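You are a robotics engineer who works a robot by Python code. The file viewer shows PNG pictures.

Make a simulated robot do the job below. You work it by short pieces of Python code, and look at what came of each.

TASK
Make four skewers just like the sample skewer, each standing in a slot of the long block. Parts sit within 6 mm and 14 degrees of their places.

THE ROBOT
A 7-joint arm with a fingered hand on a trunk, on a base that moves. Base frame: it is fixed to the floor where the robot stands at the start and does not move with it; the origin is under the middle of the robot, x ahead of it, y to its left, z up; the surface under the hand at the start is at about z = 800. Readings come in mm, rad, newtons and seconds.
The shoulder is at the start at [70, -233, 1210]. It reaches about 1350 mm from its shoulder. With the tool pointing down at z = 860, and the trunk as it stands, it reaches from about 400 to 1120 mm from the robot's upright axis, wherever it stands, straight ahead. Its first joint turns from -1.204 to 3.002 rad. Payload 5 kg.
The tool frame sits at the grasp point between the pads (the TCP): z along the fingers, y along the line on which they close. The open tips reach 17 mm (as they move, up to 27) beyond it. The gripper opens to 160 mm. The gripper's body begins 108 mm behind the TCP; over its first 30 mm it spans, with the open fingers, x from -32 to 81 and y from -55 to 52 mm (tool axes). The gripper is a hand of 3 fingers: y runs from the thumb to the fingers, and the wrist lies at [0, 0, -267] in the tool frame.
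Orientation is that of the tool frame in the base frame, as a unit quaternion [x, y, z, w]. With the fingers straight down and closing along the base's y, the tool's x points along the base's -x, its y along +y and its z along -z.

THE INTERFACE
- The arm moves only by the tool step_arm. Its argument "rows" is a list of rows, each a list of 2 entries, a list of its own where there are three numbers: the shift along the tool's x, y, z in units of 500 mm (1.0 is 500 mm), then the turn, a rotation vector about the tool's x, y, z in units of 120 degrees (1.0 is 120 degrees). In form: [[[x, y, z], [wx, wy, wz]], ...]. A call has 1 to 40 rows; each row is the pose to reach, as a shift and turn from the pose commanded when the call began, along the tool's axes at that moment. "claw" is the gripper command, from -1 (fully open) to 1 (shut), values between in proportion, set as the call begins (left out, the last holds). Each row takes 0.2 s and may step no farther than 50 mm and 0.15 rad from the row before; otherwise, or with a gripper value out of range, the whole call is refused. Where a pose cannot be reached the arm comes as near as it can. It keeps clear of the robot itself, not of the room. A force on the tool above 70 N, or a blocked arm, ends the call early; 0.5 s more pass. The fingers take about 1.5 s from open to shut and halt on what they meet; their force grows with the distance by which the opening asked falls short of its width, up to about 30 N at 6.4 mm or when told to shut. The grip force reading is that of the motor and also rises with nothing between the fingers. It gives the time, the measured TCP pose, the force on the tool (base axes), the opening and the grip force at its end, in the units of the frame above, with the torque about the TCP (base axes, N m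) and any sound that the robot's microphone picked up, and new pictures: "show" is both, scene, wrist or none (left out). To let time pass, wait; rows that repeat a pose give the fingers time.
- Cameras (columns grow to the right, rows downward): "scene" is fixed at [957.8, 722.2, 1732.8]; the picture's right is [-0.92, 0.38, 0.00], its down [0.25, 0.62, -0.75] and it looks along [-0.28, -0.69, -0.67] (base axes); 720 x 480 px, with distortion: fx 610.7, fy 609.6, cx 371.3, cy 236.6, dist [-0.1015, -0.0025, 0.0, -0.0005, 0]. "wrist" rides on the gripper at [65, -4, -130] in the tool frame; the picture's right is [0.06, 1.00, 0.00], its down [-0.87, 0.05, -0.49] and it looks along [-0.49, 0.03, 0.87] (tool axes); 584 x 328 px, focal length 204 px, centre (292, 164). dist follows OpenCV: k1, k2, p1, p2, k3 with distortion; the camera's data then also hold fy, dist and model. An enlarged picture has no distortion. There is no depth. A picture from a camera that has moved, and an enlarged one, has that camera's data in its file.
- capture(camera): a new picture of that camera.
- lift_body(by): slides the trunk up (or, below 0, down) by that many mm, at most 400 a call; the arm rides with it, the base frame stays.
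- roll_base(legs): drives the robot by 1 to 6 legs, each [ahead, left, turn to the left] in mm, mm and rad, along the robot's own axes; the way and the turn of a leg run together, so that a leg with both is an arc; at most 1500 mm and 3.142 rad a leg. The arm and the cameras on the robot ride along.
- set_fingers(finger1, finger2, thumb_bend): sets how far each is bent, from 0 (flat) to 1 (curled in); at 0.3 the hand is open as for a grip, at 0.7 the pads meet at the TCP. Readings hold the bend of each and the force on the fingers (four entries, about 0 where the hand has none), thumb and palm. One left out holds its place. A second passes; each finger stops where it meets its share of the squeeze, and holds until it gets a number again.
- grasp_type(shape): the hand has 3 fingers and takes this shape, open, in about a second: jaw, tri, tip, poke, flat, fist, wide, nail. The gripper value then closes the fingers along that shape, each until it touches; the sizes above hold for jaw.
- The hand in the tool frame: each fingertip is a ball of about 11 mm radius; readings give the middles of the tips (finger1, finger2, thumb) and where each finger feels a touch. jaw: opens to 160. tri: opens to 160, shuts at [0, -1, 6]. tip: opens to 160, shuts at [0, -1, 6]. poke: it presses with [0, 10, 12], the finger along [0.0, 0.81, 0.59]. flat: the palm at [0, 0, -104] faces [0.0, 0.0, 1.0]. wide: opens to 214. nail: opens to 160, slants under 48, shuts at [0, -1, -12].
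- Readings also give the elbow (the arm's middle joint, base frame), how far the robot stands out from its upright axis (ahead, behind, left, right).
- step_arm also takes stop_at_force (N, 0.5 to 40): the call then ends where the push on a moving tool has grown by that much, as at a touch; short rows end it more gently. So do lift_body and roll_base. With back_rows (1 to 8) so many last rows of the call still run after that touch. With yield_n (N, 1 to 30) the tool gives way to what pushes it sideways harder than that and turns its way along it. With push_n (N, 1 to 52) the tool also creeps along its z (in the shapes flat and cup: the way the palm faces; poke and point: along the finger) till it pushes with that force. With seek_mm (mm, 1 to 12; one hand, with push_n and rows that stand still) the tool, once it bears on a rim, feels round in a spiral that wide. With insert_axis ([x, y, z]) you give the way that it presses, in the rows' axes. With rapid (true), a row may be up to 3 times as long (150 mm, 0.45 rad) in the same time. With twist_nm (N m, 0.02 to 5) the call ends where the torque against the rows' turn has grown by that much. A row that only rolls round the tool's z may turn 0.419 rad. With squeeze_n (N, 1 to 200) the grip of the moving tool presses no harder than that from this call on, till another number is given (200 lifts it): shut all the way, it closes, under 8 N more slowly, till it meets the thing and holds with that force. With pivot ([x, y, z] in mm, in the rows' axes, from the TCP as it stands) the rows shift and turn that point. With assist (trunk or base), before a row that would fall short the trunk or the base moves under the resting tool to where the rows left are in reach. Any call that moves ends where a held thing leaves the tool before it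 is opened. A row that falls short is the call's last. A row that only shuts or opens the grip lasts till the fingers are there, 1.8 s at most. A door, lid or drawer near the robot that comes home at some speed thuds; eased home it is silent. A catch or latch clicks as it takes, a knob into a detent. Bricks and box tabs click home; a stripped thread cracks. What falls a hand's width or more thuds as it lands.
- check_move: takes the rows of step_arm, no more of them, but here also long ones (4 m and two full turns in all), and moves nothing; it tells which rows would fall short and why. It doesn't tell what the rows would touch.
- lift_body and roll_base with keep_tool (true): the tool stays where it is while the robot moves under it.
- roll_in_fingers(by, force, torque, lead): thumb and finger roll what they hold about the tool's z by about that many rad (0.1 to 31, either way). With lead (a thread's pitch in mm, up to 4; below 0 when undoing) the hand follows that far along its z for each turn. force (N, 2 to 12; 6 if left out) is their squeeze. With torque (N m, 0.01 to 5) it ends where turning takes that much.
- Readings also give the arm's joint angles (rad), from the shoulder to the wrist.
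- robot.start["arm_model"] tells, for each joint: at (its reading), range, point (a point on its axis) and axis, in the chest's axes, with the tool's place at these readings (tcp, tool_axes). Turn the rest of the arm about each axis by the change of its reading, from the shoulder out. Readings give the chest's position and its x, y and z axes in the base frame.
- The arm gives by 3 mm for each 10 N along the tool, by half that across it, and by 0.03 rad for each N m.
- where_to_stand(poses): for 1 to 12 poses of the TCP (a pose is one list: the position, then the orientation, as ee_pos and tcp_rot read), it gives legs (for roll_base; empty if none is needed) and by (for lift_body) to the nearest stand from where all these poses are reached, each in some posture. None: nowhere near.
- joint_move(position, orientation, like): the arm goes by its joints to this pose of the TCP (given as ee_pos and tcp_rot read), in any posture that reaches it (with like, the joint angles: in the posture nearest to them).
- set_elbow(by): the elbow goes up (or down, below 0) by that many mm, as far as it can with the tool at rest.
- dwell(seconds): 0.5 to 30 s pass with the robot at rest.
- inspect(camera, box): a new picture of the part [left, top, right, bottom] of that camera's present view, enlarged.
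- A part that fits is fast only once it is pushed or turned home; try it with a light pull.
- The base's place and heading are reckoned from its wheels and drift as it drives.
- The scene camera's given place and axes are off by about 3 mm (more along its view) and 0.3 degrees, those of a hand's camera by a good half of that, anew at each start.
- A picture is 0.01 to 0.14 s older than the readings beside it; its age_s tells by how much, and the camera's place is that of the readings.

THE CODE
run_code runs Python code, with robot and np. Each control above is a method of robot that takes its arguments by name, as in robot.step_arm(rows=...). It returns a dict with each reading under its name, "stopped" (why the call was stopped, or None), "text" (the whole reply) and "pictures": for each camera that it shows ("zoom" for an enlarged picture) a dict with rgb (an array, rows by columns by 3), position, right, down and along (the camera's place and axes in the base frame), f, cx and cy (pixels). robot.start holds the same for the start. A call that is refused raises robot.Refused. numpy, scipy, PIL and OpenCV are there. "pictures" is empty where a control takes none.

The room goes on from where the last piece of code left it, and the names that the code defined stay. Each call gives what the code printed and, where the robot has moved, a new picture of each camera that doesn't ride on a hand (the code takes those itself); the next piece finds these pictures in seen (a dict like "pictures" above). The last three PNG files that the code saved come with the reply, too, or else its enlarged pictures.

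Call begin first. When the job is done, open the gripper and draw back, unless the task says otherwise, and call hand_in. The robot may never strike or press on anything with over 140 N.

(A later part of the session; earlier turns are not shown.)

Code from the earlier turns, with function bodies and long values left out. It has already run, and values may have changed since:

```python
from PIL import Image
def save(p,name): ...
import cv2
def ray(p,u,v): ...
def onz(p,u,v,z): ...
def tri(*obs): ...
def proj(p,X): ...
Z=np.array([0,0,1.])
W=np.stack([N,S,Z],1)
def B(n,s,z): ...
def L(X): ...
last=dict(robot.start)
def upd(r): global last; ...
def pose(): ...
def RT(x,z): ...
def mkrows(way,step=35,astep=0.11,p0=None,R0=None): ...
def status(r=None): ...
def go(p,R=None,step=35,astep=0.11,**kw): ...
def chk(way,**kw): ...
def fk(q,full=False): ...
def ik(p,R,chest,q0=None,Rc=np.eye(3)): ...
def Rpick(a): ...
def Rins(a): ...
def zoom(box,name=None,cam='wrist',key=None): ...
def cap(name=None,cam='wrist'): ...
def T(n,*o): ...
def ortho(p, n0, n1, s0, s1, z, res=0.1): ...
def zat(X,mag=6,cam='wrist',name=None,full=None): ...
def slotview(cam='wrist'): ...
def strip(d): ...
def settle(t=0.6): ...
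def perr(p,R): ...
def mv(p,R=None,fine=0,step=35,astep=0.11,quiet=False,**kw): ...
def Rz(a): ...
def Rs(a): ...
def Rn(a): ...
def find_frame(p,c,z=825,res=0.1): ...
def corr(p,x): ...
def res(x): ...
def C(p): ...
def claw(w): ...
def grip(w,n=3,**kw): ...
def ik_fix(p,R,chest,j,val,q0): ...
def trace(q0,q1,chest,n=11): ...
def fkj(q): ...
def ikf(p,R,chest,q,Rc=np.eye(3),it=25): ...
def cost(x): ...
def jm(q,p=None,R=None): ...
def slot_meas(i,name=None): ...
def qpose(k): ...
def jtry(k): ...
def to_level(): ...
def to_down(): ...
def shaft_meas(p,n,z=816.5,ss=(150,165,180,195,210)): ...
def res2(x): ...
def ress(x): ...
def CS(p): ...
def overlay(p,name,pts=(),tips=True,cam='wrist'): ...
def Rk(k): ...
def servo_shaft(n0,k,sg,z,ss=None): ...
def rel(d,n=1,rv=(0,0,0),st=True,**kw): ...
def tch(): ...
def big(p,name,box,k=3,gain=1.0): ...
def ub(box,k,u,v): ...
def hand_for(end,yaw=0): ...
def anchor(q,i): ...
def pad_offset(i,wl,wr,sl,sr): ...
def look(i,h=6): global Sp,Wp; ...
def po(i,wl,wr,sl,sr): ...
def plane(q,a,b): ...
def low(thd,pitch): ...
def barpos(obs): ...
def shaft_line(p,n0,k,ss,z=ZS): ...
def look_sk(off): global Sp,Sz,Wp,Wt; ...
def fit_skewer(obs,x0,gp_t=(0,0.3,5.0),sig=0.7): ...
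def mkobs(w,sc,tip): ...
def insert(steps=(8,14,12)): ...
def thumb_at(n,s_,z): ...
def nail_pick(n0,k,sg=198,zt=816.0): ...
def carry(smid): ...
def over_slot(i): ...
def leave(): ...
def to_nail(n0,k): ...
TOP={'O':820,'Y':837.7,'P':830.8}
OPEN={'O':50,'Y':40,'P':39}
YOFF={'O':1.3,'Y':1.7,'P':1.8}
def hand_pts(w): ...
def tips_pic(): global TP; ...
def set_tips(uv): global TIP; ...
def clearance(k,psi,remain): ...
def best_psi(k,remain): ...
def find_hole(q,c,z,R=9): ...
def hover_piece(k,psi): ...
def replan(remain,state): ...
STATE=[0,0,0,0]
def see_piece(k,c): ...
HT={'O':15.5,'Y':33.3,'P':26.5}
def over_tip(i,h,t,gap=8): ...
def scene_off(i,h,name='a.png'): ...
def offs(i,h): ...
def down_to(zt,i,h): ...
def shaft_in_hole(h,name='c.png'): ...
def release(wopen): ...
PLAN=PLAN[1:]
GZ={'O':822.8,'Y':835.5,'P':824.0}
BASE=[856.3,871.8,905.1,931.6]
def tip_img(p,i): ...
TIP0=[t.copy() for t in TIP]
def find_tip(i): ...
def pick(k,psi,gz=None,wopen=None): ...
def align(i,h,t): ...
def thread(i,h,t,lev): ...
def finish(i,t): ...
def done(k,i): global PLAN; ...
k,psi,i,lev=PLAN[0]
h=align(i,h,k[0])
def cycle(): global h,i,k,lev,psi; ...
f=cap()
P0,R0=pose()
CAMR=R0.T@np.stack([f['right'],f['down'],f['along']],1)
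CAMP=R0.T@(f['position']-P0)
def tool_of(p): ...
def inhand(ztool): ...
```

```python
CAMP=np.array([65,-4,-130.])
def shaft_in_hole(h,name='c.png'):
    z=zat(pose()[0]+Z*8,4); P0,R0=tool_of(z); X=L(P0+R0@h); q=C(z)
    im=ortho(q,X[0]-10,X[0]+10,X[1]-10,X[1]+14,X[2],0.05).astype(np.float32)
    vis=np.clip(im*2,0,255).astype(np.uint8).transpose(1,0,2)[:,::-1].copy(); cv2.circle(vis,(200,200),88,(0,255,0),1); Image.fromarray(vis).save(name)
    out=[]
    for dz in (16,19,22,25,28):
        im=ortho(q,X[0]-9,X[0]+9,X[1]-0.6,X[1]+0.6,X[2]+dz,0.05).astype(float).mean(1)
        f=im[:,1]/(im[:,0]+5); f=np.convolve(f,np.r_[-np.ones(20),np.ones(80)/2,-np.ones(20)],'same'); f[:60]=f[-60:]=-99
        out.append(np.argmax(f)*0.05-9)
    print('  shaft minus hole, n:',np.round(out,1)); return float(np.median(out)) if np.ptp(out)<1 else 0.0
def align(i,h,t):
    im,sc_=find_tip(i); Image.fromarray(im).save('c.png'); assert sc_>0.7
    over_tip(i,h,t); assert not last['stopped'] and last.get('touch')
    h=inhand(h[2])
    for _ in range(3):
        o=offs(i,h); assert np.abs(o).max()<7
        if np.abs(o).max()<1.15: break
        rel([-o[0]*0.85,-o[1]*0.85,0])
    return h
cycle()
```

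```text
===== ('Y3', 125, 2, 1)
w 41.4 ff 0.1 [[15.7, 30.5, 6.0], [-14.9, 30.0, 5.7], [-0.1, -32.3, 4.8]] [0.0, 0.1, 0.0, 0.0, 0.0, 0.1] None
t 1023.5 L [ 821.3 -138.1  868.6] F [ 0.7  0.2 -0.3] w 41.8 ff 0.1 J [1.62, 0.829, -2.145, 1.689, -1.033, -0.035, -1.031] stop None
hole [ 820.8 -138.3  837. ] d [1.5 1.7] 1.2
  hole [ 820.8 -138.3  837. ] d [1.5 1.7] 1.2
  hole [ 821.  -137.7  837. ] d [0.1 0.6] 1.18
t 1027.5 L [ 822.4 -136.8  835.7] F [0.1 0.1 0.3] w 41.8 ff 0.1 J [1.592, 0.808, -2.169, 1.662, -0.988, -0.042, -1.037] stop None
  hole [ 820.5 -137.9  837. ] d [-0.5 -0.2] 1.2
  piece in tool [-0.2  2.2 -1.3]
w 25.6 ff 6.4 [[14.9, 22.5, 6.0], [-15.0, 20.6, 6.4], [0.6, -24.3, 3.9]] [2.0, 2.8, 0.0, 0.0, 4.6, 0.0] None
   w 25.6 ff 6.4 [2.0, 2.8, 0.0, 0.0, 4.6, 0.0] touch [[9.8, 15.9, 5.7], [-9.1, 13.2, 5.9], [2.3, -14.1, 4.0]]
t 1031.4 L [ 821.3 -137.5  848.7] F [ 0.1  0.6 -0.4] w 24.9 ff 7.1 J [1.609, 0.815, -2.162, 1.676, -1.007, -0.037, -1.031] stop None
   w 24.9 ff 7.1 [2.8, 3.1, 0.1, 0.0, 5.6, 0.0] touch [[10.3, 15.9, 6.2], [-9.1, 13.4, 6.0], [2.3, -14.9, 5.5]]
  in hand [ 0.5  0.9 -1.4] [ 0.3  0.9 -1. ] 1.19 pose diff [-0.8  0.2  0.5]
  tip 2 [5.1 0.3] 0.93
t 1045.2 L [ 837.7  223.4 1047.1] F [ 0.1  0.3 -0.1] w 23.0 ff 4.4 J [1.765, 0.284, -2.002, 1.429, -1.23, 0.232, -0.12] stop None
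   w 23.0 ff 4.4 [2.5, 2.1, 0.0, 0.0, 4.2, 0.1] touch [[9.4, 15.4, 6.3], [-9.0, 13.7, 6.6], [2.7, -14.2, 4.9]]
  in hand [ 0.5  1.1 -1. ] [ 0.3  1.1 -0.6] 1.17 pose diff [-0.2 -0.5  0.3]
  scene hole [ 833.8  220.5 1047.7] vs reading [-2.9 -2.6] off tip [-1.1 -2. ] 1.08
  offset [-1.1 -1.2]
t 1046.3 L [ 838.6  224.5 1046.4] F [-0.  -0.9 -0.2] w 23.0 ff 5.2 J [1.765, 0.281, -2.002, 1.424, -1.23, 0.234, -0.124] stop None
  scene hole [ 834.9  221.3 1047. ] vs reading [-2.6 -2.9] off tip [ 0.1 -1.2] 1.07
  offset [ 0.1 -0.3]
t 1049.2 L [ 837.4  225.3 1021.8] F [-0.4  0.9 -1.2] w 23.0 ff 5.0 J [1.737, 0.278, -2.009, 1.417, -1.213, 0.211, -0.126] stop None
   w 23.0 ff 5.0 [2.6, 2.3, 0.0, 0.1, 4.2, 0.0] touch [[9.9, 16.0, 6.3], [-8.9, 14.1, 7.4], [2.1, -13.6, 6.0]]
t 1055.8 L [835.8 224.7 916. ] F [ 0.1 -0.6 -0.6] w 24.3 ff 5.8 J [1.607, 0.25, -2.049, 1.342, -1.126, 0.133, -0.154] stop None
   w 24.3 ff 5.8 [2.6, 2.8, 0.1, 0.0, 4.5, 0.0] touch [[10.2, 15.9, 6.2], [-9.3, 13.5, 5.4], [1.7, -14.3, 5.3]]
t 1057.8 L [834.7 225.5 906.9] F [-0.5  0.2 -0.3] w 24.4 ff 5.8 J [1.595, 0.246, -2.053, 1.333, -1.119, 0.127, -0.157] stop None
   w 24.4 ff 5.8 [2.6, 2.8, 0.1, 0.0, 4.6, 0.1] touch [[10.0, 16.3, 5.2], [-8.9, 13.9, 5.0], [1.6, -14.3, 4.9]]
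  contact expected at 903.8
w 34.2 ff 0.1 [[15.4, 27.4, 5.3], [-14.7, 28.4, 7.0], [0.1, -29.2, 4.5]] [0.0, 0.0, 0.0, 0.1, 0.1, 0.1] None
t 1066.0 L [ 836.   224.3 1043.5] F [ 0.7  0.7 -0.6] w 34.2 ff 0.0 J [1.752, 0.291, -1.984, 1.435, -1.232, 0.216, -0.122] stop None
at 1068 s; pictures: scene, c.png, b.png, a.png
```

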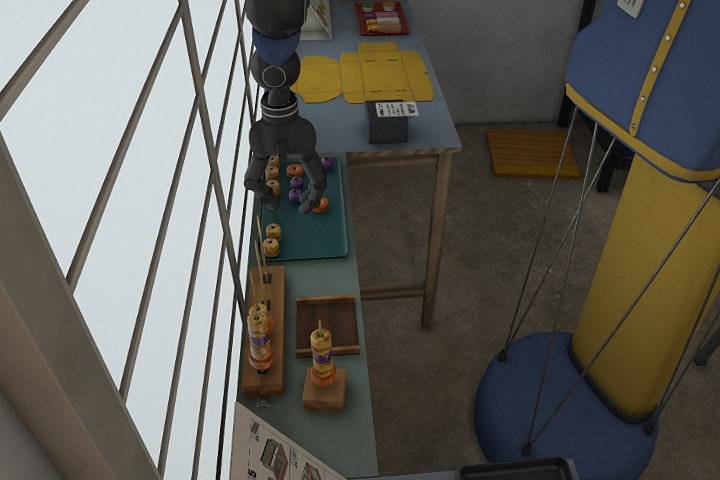

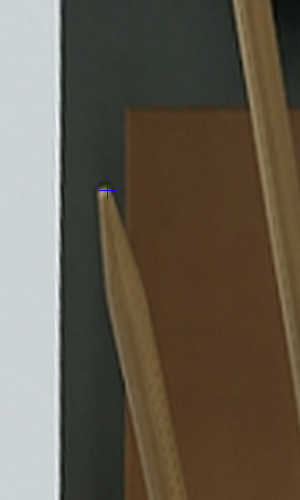

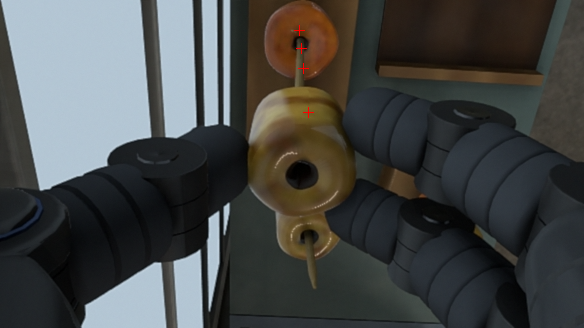

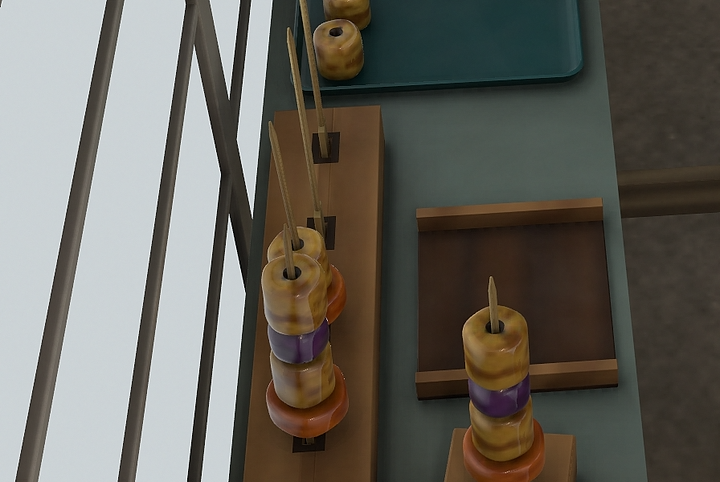

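```python
cycle()
```

```text
===== ('O0', 100, 1, 0)
w 49.9 ff 0.0 [[15.0, 34.7, 5.2], [-15.3, 34.4, 7.5], [-0.2, -36.9, 4.9]] [0.1, 0.1, 0.0, 0.0, 0.0, 0.0] None
t 1078.5 L [ 722.  -192.   867.2] F [0.3 0.3 0.7] w 49.9 ff 0.1 J [1.607, 0.995, -2.135, 1.934, -1.066, -0.175, -0.553] stop None
hole [ 719.7 -190.9  819.3] d [-0.5  1.2] 1.13
  hole [ 719.7 -190.9  819.3] d [-0.5  1.2] 1.12
  hole [ 719.8 -190.9  819.3] d [0.1 0. ] 1.17
STOPPED stopped in row 9: the force on the tool changed by as much as was asked; the commanded pose now lies on the row's line, as far along as the tool got
t 1083.0 L [ 720.2 -192.2  822.5] F [0.1 0.6 0.9] w 50.0 ff 0.0 J [1.532, 0.976, -2.135, 1.881, -1.004, -0.197, -0.588] stop stopped in row 9: the force on the tool changed by as much as was asked; the commanded pose now lies on the row's line, as far along as the tool got
  hole [ 719.4 -191.5  819.3] d [-0.5 -0.6] 1.18
  piece in tool [-0.8  0.7  3.2]
w 34.8 ff 6.8 [[15.3, 28.1, 6.1], [-14.7, 29.4, 6.8], [0.0, -27.9, 5.2]] [2.8, 3.3, 0.0, 0.0, 6.0, 0.0] None
   w 34.8 ff 6.8 [2.8, 3.3, 0.0, 0.0, 6.0, 0.0] touch [[11.4, 19.9, 6.3], [-8.6, 22.1, 6.6], [-0.3, -19.4, 5.3]]
t 1086.6 L [ 722.1 -191.3  836.3] F [-0.7 -0.7  0.2] w 34.8 ff 7.2 J [1.548, 0.986, -2.126, 1.897, -1.025, -0.192, -0.581] stop None
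   w 34.8 ff 7.2 [2.8, 3.3, 0.0, 0.0, 5.9, 0.0] touch [[11.1, 19.4, 5.6], [-8.9, 22.1, 5.4], [-0.7, -19.3, 5.0]]
  in hand [-1.2  1.5  3.4] [-0.9  1.4  2.8] 1.25 pose diff [-1.6  0.5 -0.6]
  tip 1 [0. 0.] 1.0
t 1100.2 L [ 833.1  146.2 1031.4] F [ 0.   0.2 -0.7] w 34.1 ff 7.1 J [1.744, 0.426, -1.979, 1.552, -1.239, 0.166, -0.15] stop None
   w 34.1 ff 7.1 [2.4, 3.4, 0.0, 0.0, 5.4, 0.0] touch [[10.6, 19.4, 6.1], [-8.6, 21.9, 6.1], [-0.8, -18.4, 4.7]]
  in hand [-0.7  1.2  2.8] [-0.6  1.2  2.5] 1.17 pose diff [-1.2  0.3  0.9]
  scene hole [ 828.5  146.2 1028.9] vs reading [-3.4 -0.5] off tip [-0.8 -1.3] 1.12
  offset [-0.8 -1.3]
t 1101.2 L [ 833.6  147.9 1032.1] F [-0.6  1.1  1. ] w 33.9 ff 7.0 J [1.744, 0.424, -1.979, 1.548, -1.239, 0.168, -0.152] stop None
  scene hole [ 829.2  147.8 1029.6] vs reading [-3.2 -0.7] off tip [-0.2  0.3] 1.1
  offset [-0.2  0.3]
t 1104.0 L [ 834.   148.2 1008.5] F [ 0.   0.  -0.1] w 33.9 ff 6.9 J [1.721, 0.415, -2.0, 1.534, -1.208, 0.152, -0.154] stop None
   w 33.9 ff 6.9 [3.2, 3.3, 0.0, 0.0, 5.7, 0.0] touch [[11.1, 20.5, 6.3], [-9.3, 22.1, 5.8], [-1.4, -19.0, 5.4]]
t 1110.0 L [834.9 148.3 914.2] F [-0.4  0.7 -0.3] w 33.9 ff 7.4 J [1.595, 0.389, -2.028, 1.452, -1.129, 0.075, -0.197] stop None
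   w 33.9 ff 7.4 [3.2, 3.2, 0.1, 0.0, 5.9, 0.1] touch [[11.1, 19.8, 5.6], [-9.8, 22.1, 6.2], [-1.3, -19.2, 4.7]]
  shaft minus hole, n: [0.2 0.2 0.3 0.3 0.4]
t 1111.8 L [835.1 147.6 905.9] F [ 0.9 -0.2 -0.2] w 33.9 ff 6.6 J [1.585, 0.386, -2.03, 1.445, -1.122, 0.07, -0.199] stop None
   w 33.9 ff 6.6 [3.1, 3.3, 0.0, 0.0, 5.8, 0.0] touch [[10.8, 20.5, 5.7], [-8.7, 21.5, 6.1], [-1.2, -19.1, 5.2]]
  contact expected at 873.6
  shaft minus hole, n: [-0.1 -0.1  0.   0.1  0.1]
w 43.9 ff 0.0 [[15.2, 33.2, 5.8], [-14.9, 33.6, 6.8], [-0.1, -34.7, 4.7]] [0.0, 0.1, 0.1, 0.0, 0.0, 0.0] None
t 1120.5 L [ 832.8  147.2 1045.1] F [ 0.8 -1.1  0.5] w 44.2 ff 0.0 J [1.723, 0.431, -1.953, 1.546, -1.255, 0.138, -0.157] stop None
at 1122 s; pictures: scene, b.png, c.png, a.png
```

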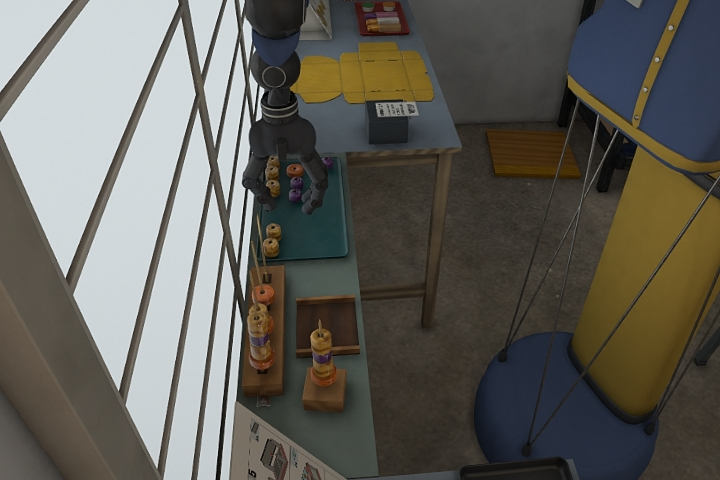

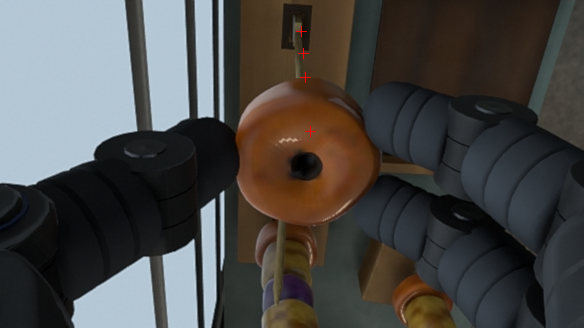

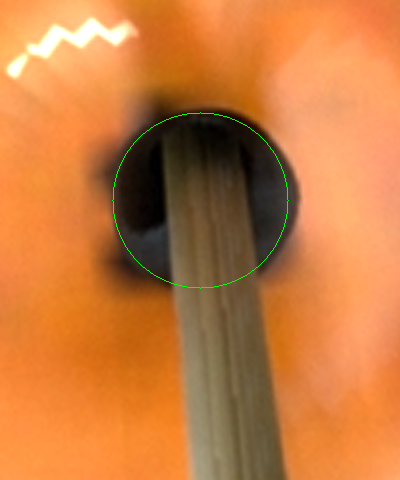

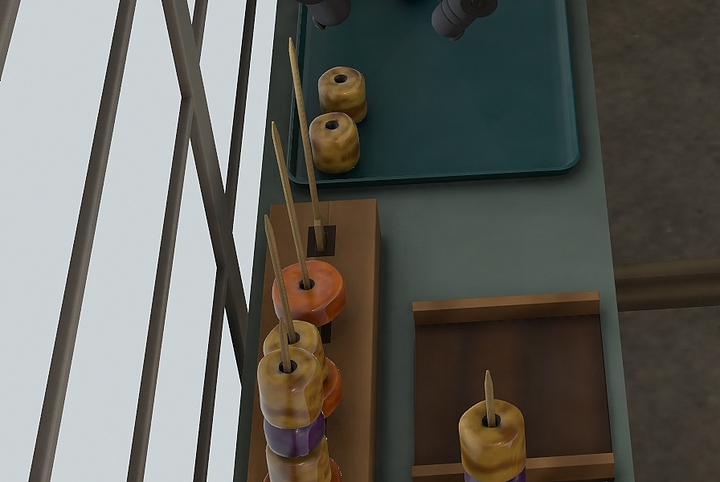

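```python
cycle()
```

```text
===== ('Y4', 125, 1, 1)
w 40.5 ff 0.1 [[14.1, 29.2, 6.8], [-14.6, 30.4, 5.7], [0.1, -32.4, 5.2]] [0.0, 0.0, 0.0, 0.0, 0.1, 0.0] None
t 1132.7 L [825.3 -81.7 867.7] F [-0.7  0.1  0.1] w 40.5 ff 0.0 J [1.607, 0.733, -2.155, 1.653, -1.005, -0.019, -0.967] stop None
hole [823.8 -82.9 837. ] d [1. 2.] 1.22
  hole [823.8 -82.9 837. ] d [1. 2.] 1.22
  hole [824.6 -83.5 837. ] d [ 0.8 -0.6] 1.21
t 1137.0 L [825.6 -81.4 834.5] F [-0.   0.4 -0.2] w 40.5 ff 0.1 J [1.559, 0.71, -2.159, 1.604, -0.977, -0.03, -0.986] stop None
  hole [824.  -83.5 837. ] d [-0.6  0. ] 1.23
  piece in tool [ 0.8  2.5 -2.5]
w 24.3 ff 4.8 [[15.7, 23.2, 6.5], [-15.4, 20.4, 6.1], [0.1, -23.4, 4.2]] [2.0, 2.1, 0.0, 0.1, 4.0, 0.0] None
   w 24.3 ff 4.8 [2.0, 2.1, 0.0, 0.1, 4.0, 0.0] touch [[10.8, 14.4, 6.2], [-8.8, 14.5, 6.4], [-1.5, -12.7, 4.4]]
t 1140.9 L [825.1 -82.3 848.7] F [ 0.1  0.3 -0.3] w 24.3 ff 4.7 J [1.576, 0.719, -2.152, 1.62, -0.997, -0.024, -0.981] stop None
   w 24.3 ff 4.7 [2.1, 2.1, 0.0, 0.0, 4.0, 0.1] touch [[11.4, 14.7, 6.0], [-9.4, 14.8, 5.9], [-0.8, -12.2, 4.7]]
  in hand [-0.1  1.8 -2.5] [-0.1  1.8 -2.4] 1.19 pose diff [ 2.2 -0.3  0.2]
  tip 1 [6.2 0.2] 0.9
t 1152.6 L [ 838.3  146.5 1042.5] F [ 0.2  0.7 -0.6] w 23.3 ff 6.2 J [1.705, 0.424, -1.972, 1.531, -1.23, 0.124, -0.164] stop None
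   w 23.3 ff 6.2 [2.7, 3.0, 0.0, 0.0, 5.3, 0.0] touch [[10.6, 15.0, 5.4], [-9.2, 14.2, 6.0], [-0.9, -13.9, 5.3]]
  in hand [-0.3  1.6 -2.5] [-0.3  1.6 -2.5] 1.22 pose diff [-1.   0.5 -0.6]
  scene hole [ 833.6  145.  1045. ] vs reading [-3.  -1.8] off tip [-2.  -2.8] 1.07
  offset [-2.  -2.3]
t 1153.8 L [ 839.6  146.3 1042.7] F [-0.1  0.1  0.9] w 23.3 ff 6.3 J [1.707, 0.419, -1.984, 1.524, -1.218, 0.129, -0.164] stop None
  scene hole [ 835.2  147.1 1045.2] vs reading [-2.8  0.6] off tip [-0.4 -0.6] 1.07
  offset [-0.4 -1.1]
t 1156.6 L [ 839.3  148.5 1019.9] F [-0.2  0.  -0.3] w 23.3 ff 6.1 J [1.681, 0.412, -1.991, 1.508, -1.203, 0.11, -0.171] stop None
   w 23.3 ff 6.1 [2.7, 3.0, 0.1, 0.0, 5.2, 0.1] touch [[10.5, 14.8, 5.9], [-8.6, 13.6, 6.8], [-0.1, -13.9, 5.3]]
t 1162.9 L [835.7 149.2 914.5] F [ 0.1  1.1 -0.2] w 23.1 ff 7.6 J [1.581, 0.379, -2.047, 1.44, -1.103, 0.056, -0.195] stop None
   w 23.1 ff 7.6 [2.8, 3.9, 0.1, 0.0, 6.3, 0.1] touch [[10.8, 15.0, 6.3], [-10.1, 13.9, 5.6], [-1.0, -14.9, 5.1]]
t 1164.9 L [837.4 149.4 906.1] F [-0.5  0.8 -0.1] w 23.1 ff 7.1 J [1.569, 0.375, -2.049, 1.429, -1.098, 0.052, -0.201] stop None
   w 23.1 ff 7.1 [2.8, 4.3, 0.0, 0.0, 6.1, 0.0] touch [[11.2, 15.1, 6.9], [-10.2, 14.2, 5.2], [-0.9, -12.9, 5.8]]
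  contact expected at 901.9
w 33.5 ff 0.0 [[14.7, 28.1, 6.0], [-15.3, 27.8, 7.4], [0.5, -28.7, 5.1]] [0.0, 0.0, 0.1, 0.1, 0.1, 0.1] None
t 1173.3 L [ 837.   147.5 1044.3] F [-0.2  0.7 -0.5] w 33.5 ff 0.0 J [1.709, 0.421, -1.972, 1.527, -1.232, 0.138, -0.166] stop None
at 1175 s; pictures: scene, c.png, b.png, a.png
```

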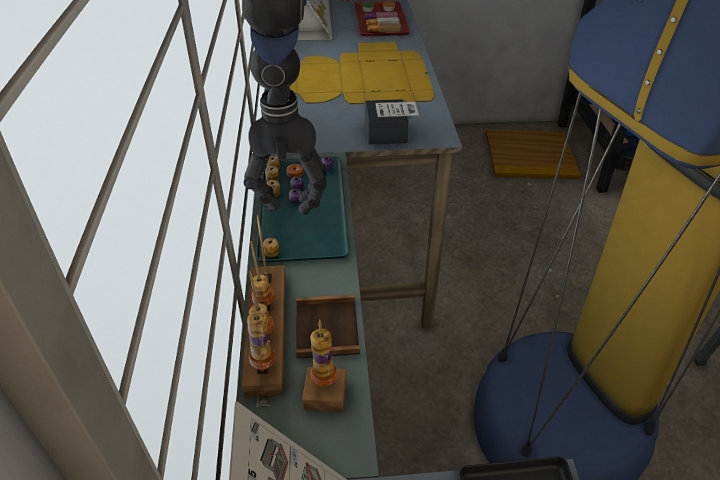

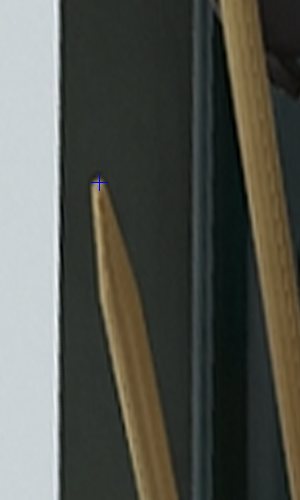

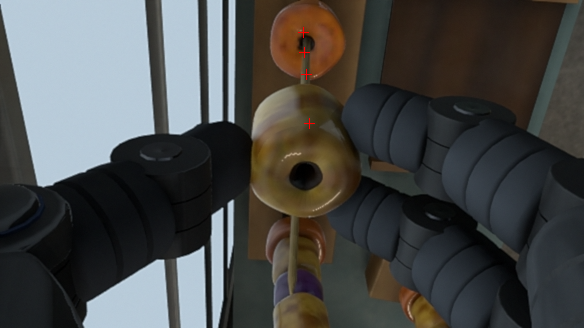

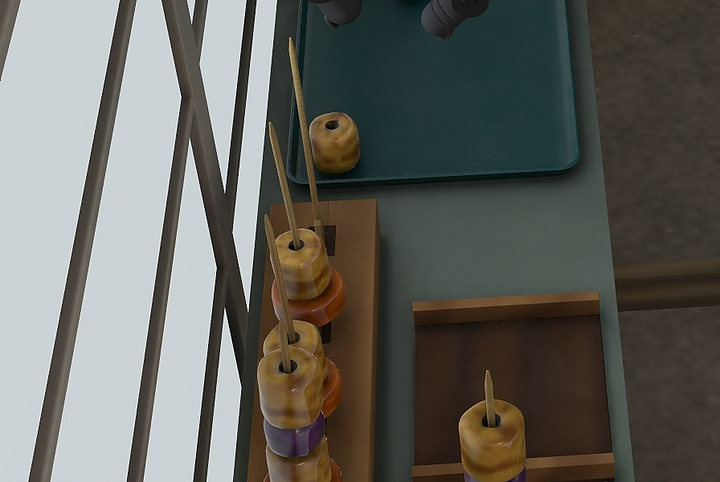

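```python
cycle()
```

```text
===== ('O1', 150, 0, 0)
w 48.9 ff 0.1 [[15.1, 35.5, 6.0], [-15.2, 34.8, 7.3], [0.7, -37.2, 5.0]] [0.1, 0.1, 0.0, 0.0, 0.0, 0.0] None
t 1186.2 L [ 777.5 -336.7  869.3] F [ 0.4 -0.2 -0.5] w 49.3 ff 0.1 J [1.548, 1.147, -2.122, 1.73, -1.004, -0.101, -1.758] stop None
hole [ 776.7 -334.2  819.3] d [-1.6  2.4] 0.98
  hole [ 776.7 -334.2  819.3] d [-1.6  2.4] 0.97
  hole [ 777.6 -334.2  819.3] d [0.9 0. ] 0.98
STOPPED stopped in row 8: the force on the tool changed by as much as was asked; the commanded pose now lies on the row's line, as far along as the tool got
t 1190.4 L [ 778.3 -332.7  823.1] F [ 0.  -1.   0.4] w 49.5 ff 0.1 J [1.468, 1.103, -2.121, 1.669, -0.937, -0.112, -1.773] stop stopped in row 8: the force on the tool changed by as much as was asked; the commanded pose now lies on the row's line, as far along as the tool got
  hole [ 777.6 -334.1  819.3] d [0.  0.1] 0.99
  piece in tool [0.1 1.6 3.8]
w 35.9 ff 6.7 [[14.8, 27.9, 6.3], [-15.1, 28.9, 6.1], [0.8, -29.1, 4.9]] [2.8, 3.5, 0.0, 0.0, 6.1, 0.0] None
   w 35.9 ff 6.7 [2.8, 3.5, 0.0, 0.0, 6.1, 0.0] touch [[12.2, 19.9, 5.8], [-11.5, 22.3, 7.1], [-1.4, -19.0, 5.0]]
t 1194.2 L [ 780.7 -334.3  835.9] F [ 0.2  0.3 -0.7] w 35.9 ff 7.1 J [1.485, 1.117, -2.114, 1.684, -0.958, -0.112, -1.772] stop None
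   w 35.9 ff 7.1 [3.0, 3.3, 0.0, 0.0, 6.0, 0.1] touch [[12.3, 19.6, 5.8], [-12.1, 20.9, 6.3], [-1.7, -18.6, 5.3]]
  in hand [-1.1  1.5  3.9] [-0.8  1.4  3.4] 1.03 pose diff [-0.9 -0.1  0.7]
  tip 0 [0. 0.] 1.0
t 1207.5 L [ 830.5   72.3 1031.4] F [0.2 0.1 0.4] w 34.3 ff 7.2 J [1.545, 0.583, -1.733, 1.597, -1.396, -0.033, -0.25] stop None
   w 34.3 ff 7.2 [3.3, 3.4, 0.0, 0.0, 6.4, 0.0] touch [[11.7, 20.3, 6.5], [-9.4, 21.0, 6.8], [-1.4, -20.3, 5.7]]
  in hand [-0.8  1.   3.4] [-0.6  1.   3.1] 1.11 pose diff [ 0.5  0.1 -0.7]
  scene hole [ 827.    73.  1028.3] vs reading [-2.5  0.1] off tip [-2.7 -1.1] 0.99
  offset [-2.7 -1.4]
t 1208.7 L [ 833.3   75.9 1030.8] F [-0.1  0.5 -0.2] w 34.3 ff 7.3 J [1.545, 0.578, -1.733, 1.588, -1.396, -0.031, -0.253] stop None
  scene hole [ 829.4   74.3 1027.7] vs reading [-2.9 -2.2] off tip [-0.3  0.2] 0.98
  offset [-0.3  0.9]
t 1211.6 L [ 832.5   74.6 1006.1] F [ 0.9 -0.8  0.4] w 34.3 ff 7.4 J [1.515, 0.574, -1.742, 1.573, -1.372, -0.052, -0.265] stop None
   w 34.3 ff 7.4 [3.3, 3.4, 0.0, 0.0, 6.5, 0.0] touch [[12.8, 20.1, 6.3], [-10.1, 20.7, 6.4], [-2.4, -20.5, 4.5]]
t 1217.1 L [832.9  74.1 916. ] F [ 0.3  0.5 -1.3] w 34.3 ff 7.4 J [1.539, 0.524, -1.963, 1.525, -1.164, -0.014, -0.258] stop None
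   w 34.3 ff 7.4 [3.2, 3.4, 0.0, 0.1, 6.4, 0.1] touch [[12.2, 20.2, 6.1], [-10.7, 21.5, 6.0], [-1.2, -19.9, 5.4]]
  shaft minus hole, n: [0.2 0.2 0.2 0.2 0.2]
t 1219.0 L [832.   74.3 906.4] F [ 1.   0.6 -0.5] w 34.3 ff 6.9 J [1.527, 0.52, -1.965, 1.517, -1.155, -0.021, -0.262] stop None
   w 34.3 ff 6.9 [3.3, 3.4, 0.0, 0.0, 6.3, 0.0] touch [[12.6, 20.1, 6.0], [-10.7, 21.3, 6.1], [-2.0, -19.6, 4.6]]
  contact expected at 874.2
  shaft minus hole, n: [0.5 0.6 0.5 0.5 0.5]
w 44.0 ff 0.0 [[15.2, 32.5, 6.9], [-15.0, 33.8, 7.0], [-0.1, -34.9, 5.7]] [0.0, 0.0, 0.0, 0.0, 0.0, 0.0] None
t 1227.6 L [ 831.1   74.6 1045.1] F [0.3 0.2 0.5] w 44.1 ff 0.1 J [1.716, 0.552, -1.965, 1.634, -1.246, 0.098, -0.197] stop None
POSE ERROR 4.1 0.005
at 1229 s; pictures: scene, b.png, c.png, a.png
```

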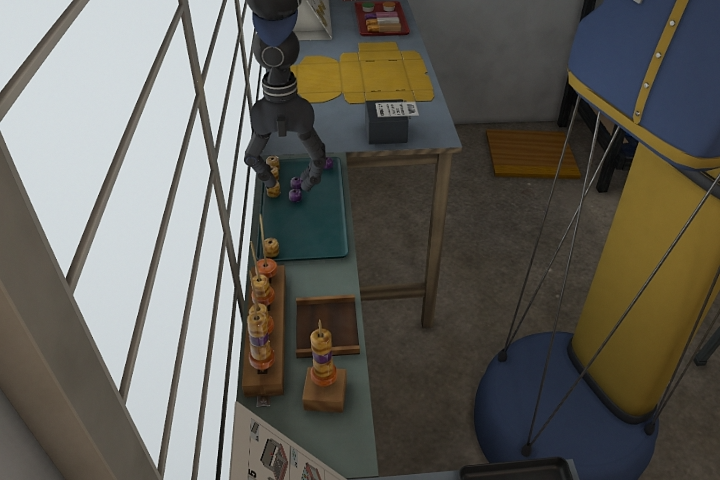

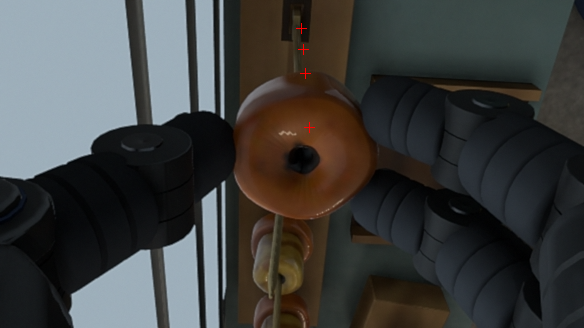

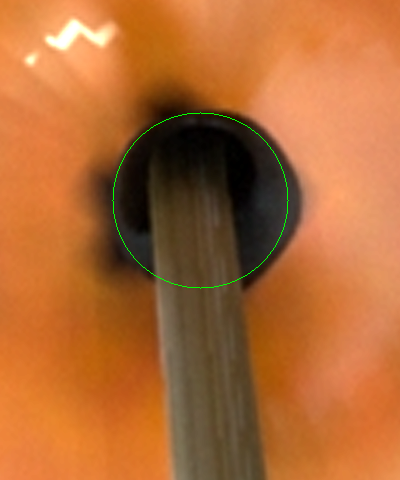

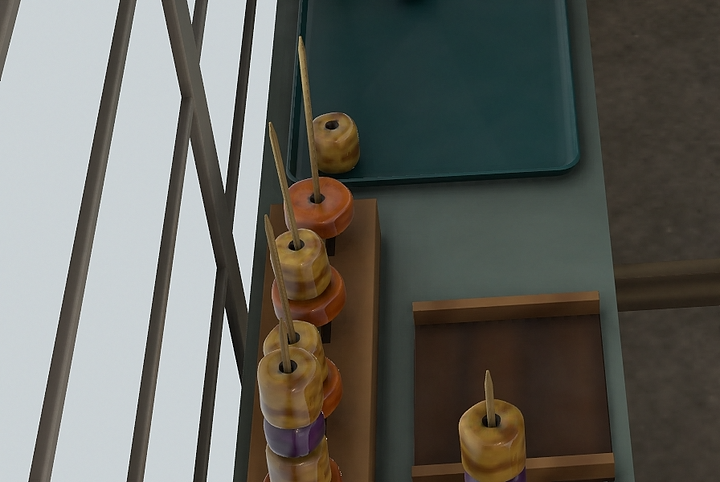

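```python
print(PLAN, STATE)
r=cycle()
print(r, STATE, PLAN)
```

```text
[('Y5', 55, 0, 1), ('P3', 100, 2, 2), ('P2', 25, 1, 2), ('Y2', 45, 2, 3), ('Y1', 55, 1, 3), ('P0', -40, 0, 2), ('Y0', 60, 0, 3)] [1, 2, 2, 4]
===== ('Y5', 55, 0, 1)
w 40.0 ff 0.1 [[14.6, 29.9, 5.8], [-15.0, 30.1, 5.5], [0.1, -32.2, 4.3]] [0.1, 0.1, 0.0, 0.1, 0.0, 0.0] None
t 1240.4 L [829.1 -37.6 868.3] F [ 0.2 -0.  -0.4] w 40.0 ff 0.0 J [1.485, 0.682, -2.0, 1.576, -1.086, -0.077, 0.239] stop None
hole [829.  -34.9 837. ] d [1.6 1.4] 1.11
  hole [829.  -34.9 837. ] d [1.6 1.4] 1.11
  hole [828.2 -35.4 837. ] d [-0.8 -0.5] 1.13
t 1244.6 L [827.1 -36.4 836.4] F [-0.   0.1  0.6] w 40.0 ff 0.0 J [1.443, 0.667, -2.002, 1.532, -1.059, -0.079, 0.213] stop None
  hole [829.  -34.5 837. ] d [0.8 0.9] 1.19
  piece in tool [-2.6 -0.4 -0.6]
w 22.7 ff 4.9 [[15.5, 19.5, 6.2], [-14.4, 21.5, 5.7], [0.0, -23.6, 5.1]] [2.0, 2.0, 0.0, 0.1, 4.1, 0.0] None
   w 22.7 ff 4.9 [2.0, 2.0, 0.0, 0.1, 4.1, 0.0] touch [[9.5, 12.8, 6.3], [-10.4, 15.2, 6.0], [-0.1, -13.7, 5.3]]
t 1248.5 L [827.8 -38.9 850.8] F [0.4 0.7 0. ] w 22.7 ff 5.0 J [1.459, 0.675, -1.995, 1.552, -1.077, -0.077, 0.22] stop None
   w 22.7 ff 5.0 [2.0, 2.0, 0.1, 0.1, 4.1, 0.0] touch [[9.6, 12.9, 5.4], [-11.1, 15.1, 4.9], [0.0, -15.0, 4.7]]
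  in hand [-2.2  0.8 -0.6] [-1.6  0.7 -1.7] 1.2 pose diff [-0.2  1.7 -0.8]
  tip 0 [-5.5 -0.7] 0.92
t 1258.7 L [ 823.5   70.4 1045.7] F [-0.4  0.8  0. ] w 23.2 ff 5.0 J [1.761, 0.546, -2.026, 1.663, -1.206, 0.126, -0.169] stop None
   w 23.2 ff 5.0 [2.3, 2.6, 0.0, 0.1, 4.7, 0.0] touch [[9.8, 12.9, 5.3], [-10.7, 15.9, 5.6], [-0.2, -13.5, 4.6]]
  in hand [-1.5  0.9 -1.7] [-1.1  0.9 -2.5] 1.15 pose diff [0.1 0.9 0.8]
  scene hole [ 820.2   75.1 1048.2] vs reading [-2.5  3.5] off tip [-4.   1.7] 0.95
  offset [-4.  0.]
t 1259.7 L [ 826.3   70.8 1046.2] F [-0.  -0.3 -0.1] w 23.2 ff 4.8 J [1.761, 0.545, -2.026, 1.656, -1.206, 0.127, -0.175] stop None
  scene hole [ 823.2   75.4 1048.7] vs reading [-2.3  3.5] off tip [-1.  2.] 0.95
  offset [-1.   0.4]
t 1262.5 L [ 827.2   71.5 1022.8] F [ 0.3 -0.3 -0.5] w 23.2 ff 4.5 J [1.731, 0.539, -2.032, 1.641, -1.187, 0.106, -0.182] stop None
   w 23.2 ff 4.5 [2.3, 2.6, 0.1, 0.1, 4.7, 0.0] touch [[9.3, 13.7, 6.0], [-10.2, 15.0, 5.8], [0.1, -13.4, 4.8]]
t 1269.0 L [830.2  70.9 915. ] F [-0.6 -0.1  0.1] w 23.2 ff 5.3 J [1.59, 0.504, -2.065, 1.541, -1.089, 0.024, -0.234] stop None
   w 23.2 ff 5.3 [2.1, 3.1, 0.0, 0.0, 4.7, 0.1] touch [[9.8, 13.1, 5.9], [-10.2, 14.5, 5.9], [-0.2, -13.5, 4.9]]
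t 1271.0 L [830.6  70.3 906.5] F [-0.5  0.3 -0.4] w 23.4 ff 5.0 J [1.578, 0.503, -2.066, 1.531, -1.082, 0.021, -0.239] stop None
   w 23.4 ff 5.0 [2.1, 2.6, 0.0, 0.1, 4.3, 0.1] touch [[9.7, 13.4, 5.9], [-11.0, 14.8, 5.8], [0.1, -13.5, 5.2]]
  contact expected at 901.9
w 33.9 ff 0.1 [[15.6, 26.9, 5.6], [-15.5, 27.0, 6.0], [-0.3, -29.2, 4.6]] [0.0, 0.1, 0.0, 0.0, 0.1, 0.0] None
t 1279.4 L [ 830.6   72.9 1043.3] F [-0.5 -0.1 -0.4] w 33.9 ff 0.0 J [1.744, 0.541, -2.023, 1.641, -1.203, 0.119, -0.175] stop None
True [2, 2, 2, 4] [('P3', 100, 2, 2), ('P2', 25, 1, 2), ('Y2', 45, 2, 3), ('Y1', 55, 1, 3), ('P0', -40, 0, 2), ('Y0', 60, 0, 3)]
at 1281 s; pictures: scene, c.png, b.png, a.png
```

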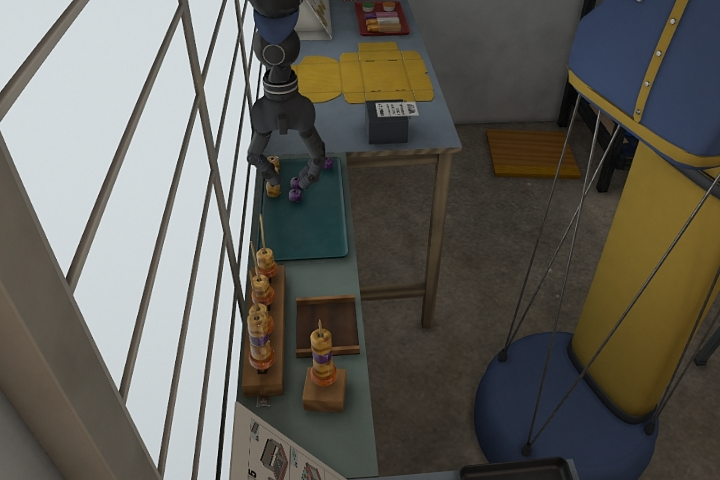

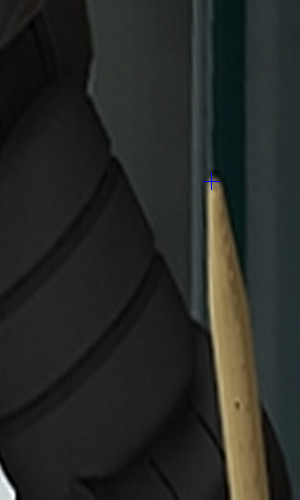

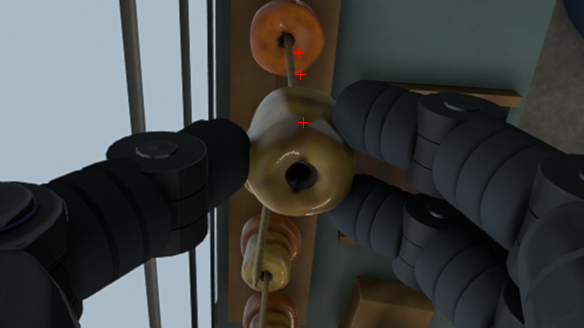

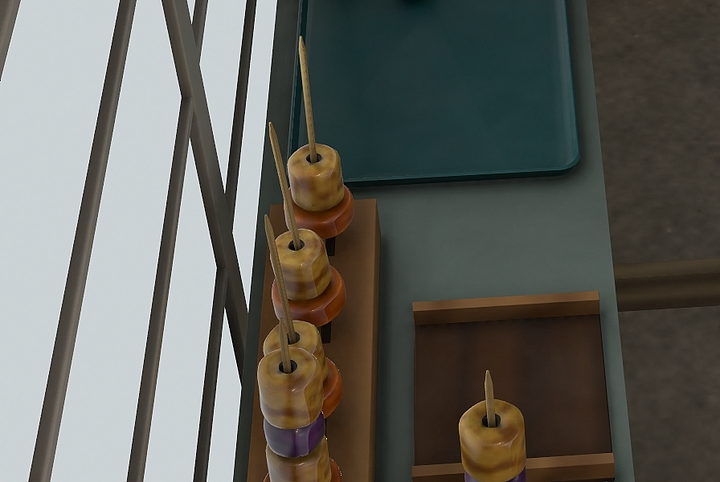

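```python
r=cycle()
print(r, STATE, PLAN)
```

```text
===== ('P3', 100, 2, 2)
w 38.2 ff 0.0 [[14.9, 29.6, 6.2], [-15.0, 29.9, 5.7], [0.2, -31.0, 5.1]] [0.0, 0.1, 0.1, 0.0, 0.0, 0.1] None
POSE ERROR 4.6 0.006
t 1290.6 L [ 778.8 -222.1  872.7] F [ 0.5 -0.5 -0.4] w 38.2 ff 0.1 J [1.564, 0.986, -2.133, 1.766, -1.011, -0.112, -0.696] stop None
POSE ERROR 5.5 0.007
hole [ 776.9 -223.7  830.1] d [0.9 1.3] 0.94
  hole [ 776.9 -223.7  830.1] d [0.9 1.3] 0.93
  hole [ 776.3 -223.5  830.1] d [-0.6  0.2] 0.96
t 1295.3 L [ 776.6 -225.   823.2] F [0.4 0.5 0.3] w 38.2 ff 0.1 J [1.51, 0.956, -2.159, 1.724, -0.946, -0.138, -0.7] stop None
  hole [ 776.3 -224.   830.1] d [ 0.  -0.4] 0.99
  piece in tool [-1.   0.1 -6.9]
w 21.2 ff 6.9 [[14.8, 22.7, 7.1], [-15.5, 24.1, 5.7], [0.3, -19.9, 4.7]] [2.7, 4.0, 0.0, 0.1, 6.3, 0.1] None
   w 21.2 ff 6.9 [2.7, 4.0, 0.0, 0.1, 6.3, 0.1] touch [[10.9, 16.4, 5.6], [-10.6, 15.9, 6.8], [1.4, -10.9, 4.6]]
t 1299.5 L [ 775.2 -225.3  838.3] F [-0.2  0.  -0.4] w 21.2 ff 7.2 J [1.527, 0.967, -2.152, 1.74, -0.967, -0.134, -0.695] stop None
   w 21.2 ff 7.2 [2.8, 3.9, 0.0, 0.1, 6.2, 0.0] touch [[10.2, 16.1, 5.3], [-10.8, 15.9, 6.6], [0.7, -11.4, 5.8]]
  in hand [-1.9  3.8 -6.9] [-1.4  3.7 -7.8] 1.0 pose diff [ 0.4  0.4 -0. ]
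  tip 2 [ 5.1 -0.3] 0.93
t 1313.8 L [ 838.9  219.7 1033.2] F [ 0.2  0.1 -0.7] w 22.2 ff 7.2 J [1.702, 0.286, -2.007, 1.408, -1.197, 0.182, -0.14] stop None
   w 22.2 ff 7.2 [3.0, 3.4, 0.0, 0.0, 5.8, 0.0] touch [[10.6, 15.3, 5.7], [-11.9, 16.2, 6.2], [1.1, -11.5, 4.8]]
  in hand [-1.4  3.  -7.8] [-1.   3.  -8.4] 0.88 pose diff [-0.  -0.5  1.2]
  scene hole [ 833.5  221.7 1041.6] vs reading [-2.5  1. ] off tip [-1.3 -0.3] 0.71
  offset [-1.3 -0.9]
t 1315.0 L [ 841.2  220.4 1031.8] F [ 0.  -0.4 -0.9] w 22.2 ff 7.2 J [1.702, 0.283, -2.007, 1.401, -1.197, 0.183, -0.141] stop None
  scene hole [ 835.   222.3 1040.2] vs reading [-3.2  0.8] off tip [0.2 0.3] 0.7
  offset [ 0.2 -0.3]
t 1317.8 L [ 841.6  220.8 1010.2] F [ 1.1  0.2 -0.4] w 22.2 ff 7.2 J [1.674, 0.278, -2.014, 1.388, -1.182, 0.164, -0.148] stop None
   w 22.2 ff 7.2 [3.0, 3.4, 0.0, 0.0, 5.8, 0.0] touch [[9.9, 15.2, 5.6], [-10.8, 16.9, 6.2], [1.5, -10.1, 4.9]]
t 1322.9 L [838.8 220.2 927.1] F [ 0.2 -0.3  1.3] w 21.3 ff 7.3 J [1.587, 0.253, -2.051, 1.325, -1.112, 0.12, -0.171] stop None
   w 21.3 ff 7.3 [3.3, 4.1, 0.0, 0.0, 6.6, 0.0] touch [[9.7, 15.1, 6.0], [-10.8, 15.9, 6.1], [1.5, -11.1, 5.2]]
STOP stopped in row 3: the force on the tool changed by as much as was asked; the commanded pos
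t 1323.9 L [839.7 221.6 926.1] F [-0.9  1.   0.8] w 21.5 ff 7.1 J [1.587, 0.253, -2.051, 1.325, -1.112, 0.12, -0.173] stop stopped in row 3: the force on the tool changed by as much as was asked; the commanded pose now lies on the row's line, as far along as the tool got
   w 21.5 ff 7.1 [3.4, 4.5, 0.0, 0.0, 6.7, 0.0] touch [[10.6, 15.1, 6.1], [-11.0, 16.2, 6.0], [1.4, -11.7, 5.1]]
  contact expected at 922.5
w 34.4 ff 0.0 [[15.3, 25.5, 6.4], [-14.5, 26.6, 5.8], [0.1, -29.0, 4.9]] [0.1, 0.0, 0.0, 0.0, 0.0, 0.0] None
STOPPED stopped in row 6: the force on the tool changed by as much as was asked; the commanded pose now lies on the row's line, as far along as the tool got
t 1329.5 L [839.5 219.2 993.6] F [-1.7  0.3 -0.3] w 32.4 ff 0.1 J [1.655, 0.283, -2.007, 1.389, -1.176, 0.141, -0.141] stop stopped in row 6: the force on the tool changed by as much as was asked; the commanded pose now lies on the row's line, as far along as the tool got
True [2, 2, 3, 4] [('P2', 25, 1, 2), ('Y2', 45, 2, 3), ('Y1', 55, 1, 3), ('P0', -40, 0, 2), ('Y0', 60, 0, 3)]
at 1332 s; pictures: scene, c.png, b.png, a.png
```

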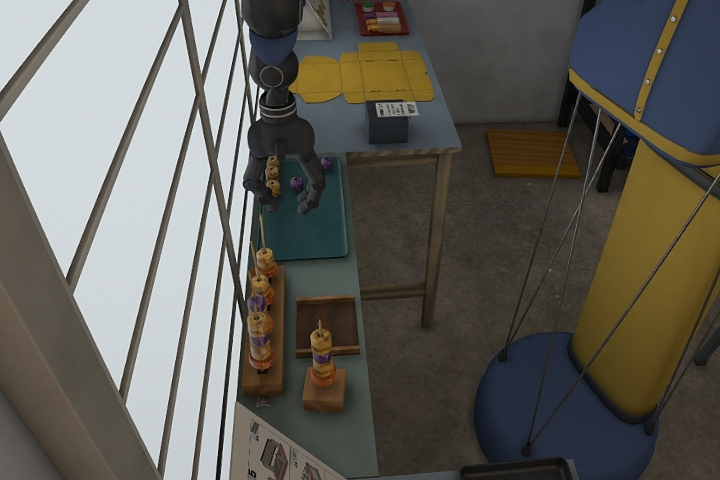

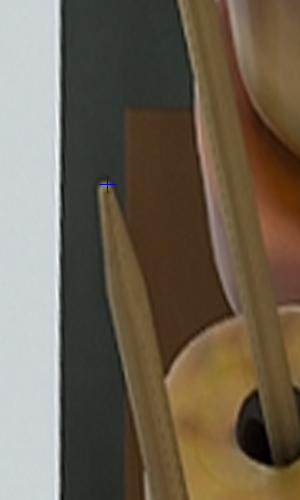

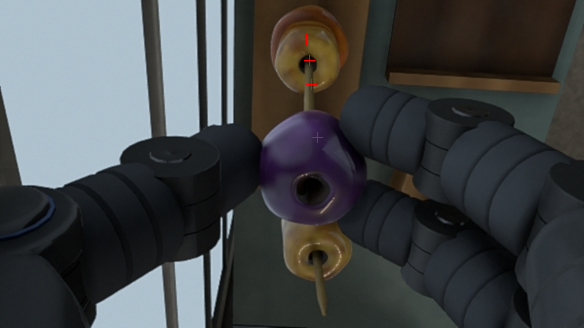

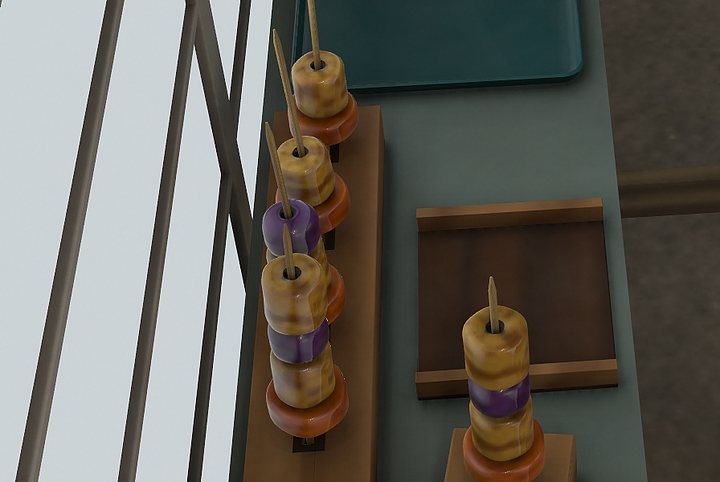

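```python
r=robot.dwell(seconds=0.5)
print(r['text'])
cap('d.png')
```

```text
time_s: 1332.1
ee_pos: [763.3, -143.0, 1045.4]
tcp_rot: [-0.593, 0.805, 0.001, -0.001]
ft_force: [-0.3, -0.8, -0.5]
mean force: [0.21, -0.08, -0.05]
wrist_torque: [0.01, 0.02, -0.03]
width: 32.4
finger_force: 0.1
shape: jaw
bend: [0.62, 0.62, 0.62]
finger forces: [0.0, 0.1, 0.0, 0.0, 0.0, 0.0]
fingertips: [[15.3, 25.5, 6.4], [-14.5, 26.6, 5.8], [0.1, -29.0, 4.9]]
joint angles: [1.738, 0.539, -1.99, 1.77, -1.22, 0.072, -0.056]
elbow: [563.1, -490.1, 1553.0]
trunk travel left (down, up): [-874.0, 66.0]
robot x, y, heading: [-1.6, -2.7, 0.003]
stands out: [844.0, 280.0, 280.0, 591.0]
chest position: [7.5, -3.6, 1485.7]
chest axes: [[1.0, 0.0, -0.005], [0.0, 1.0, 0.0035], [0.005, -0.0035, 1.0]]
at 1332 s; pictures: scene, d.png
```

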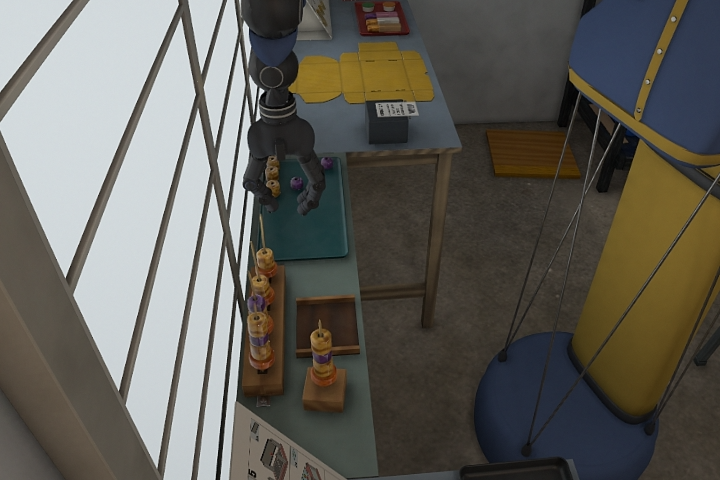

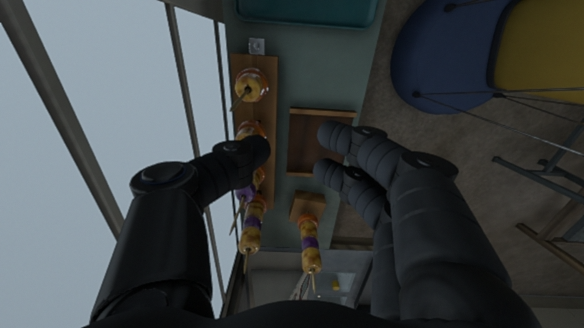

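```python
print(TIP,TIP0,BASE,HT,TOP,GZ,OPEN,YOFF)
zat(B(830,190,930),4,cam='scene',name='a.png')
```

```text
[array([ 824.15140005,   73.39702447, 1005.5       ]), array([ 835.56700393,  147.7415534 , 1005.5       ]), array([ 834.83051227,  221.98629813, 1005.5       ]), array([ 825.50619275,  296.63847687, 1005.5       ])] [array([ 829.65140005,   74.09702447, 1005.5       ]), array([ 829.36700393,  147.5415534 , 1005.5       ]), array([ 829.73051227,  222.28629813, 1005.5       ]), array([ 830.00619275,  296.63847687, 1005.5       ])] [856.3, 871.8, 905.1, 931.6] {'O': 15.5, 'Y': 33.3, 'P': 26.5} {'O': 820, 'Y': 837.7, 'P': 830.8} {'O': 822.8, 'Y': 835.5, 'P': 824.0} {'O': 50, 'Y': 40, 'P': 39} {'O': 1.3, 'Y': 1.7, 'P': 1.8}
at 1332 s; pictures: a.png
```

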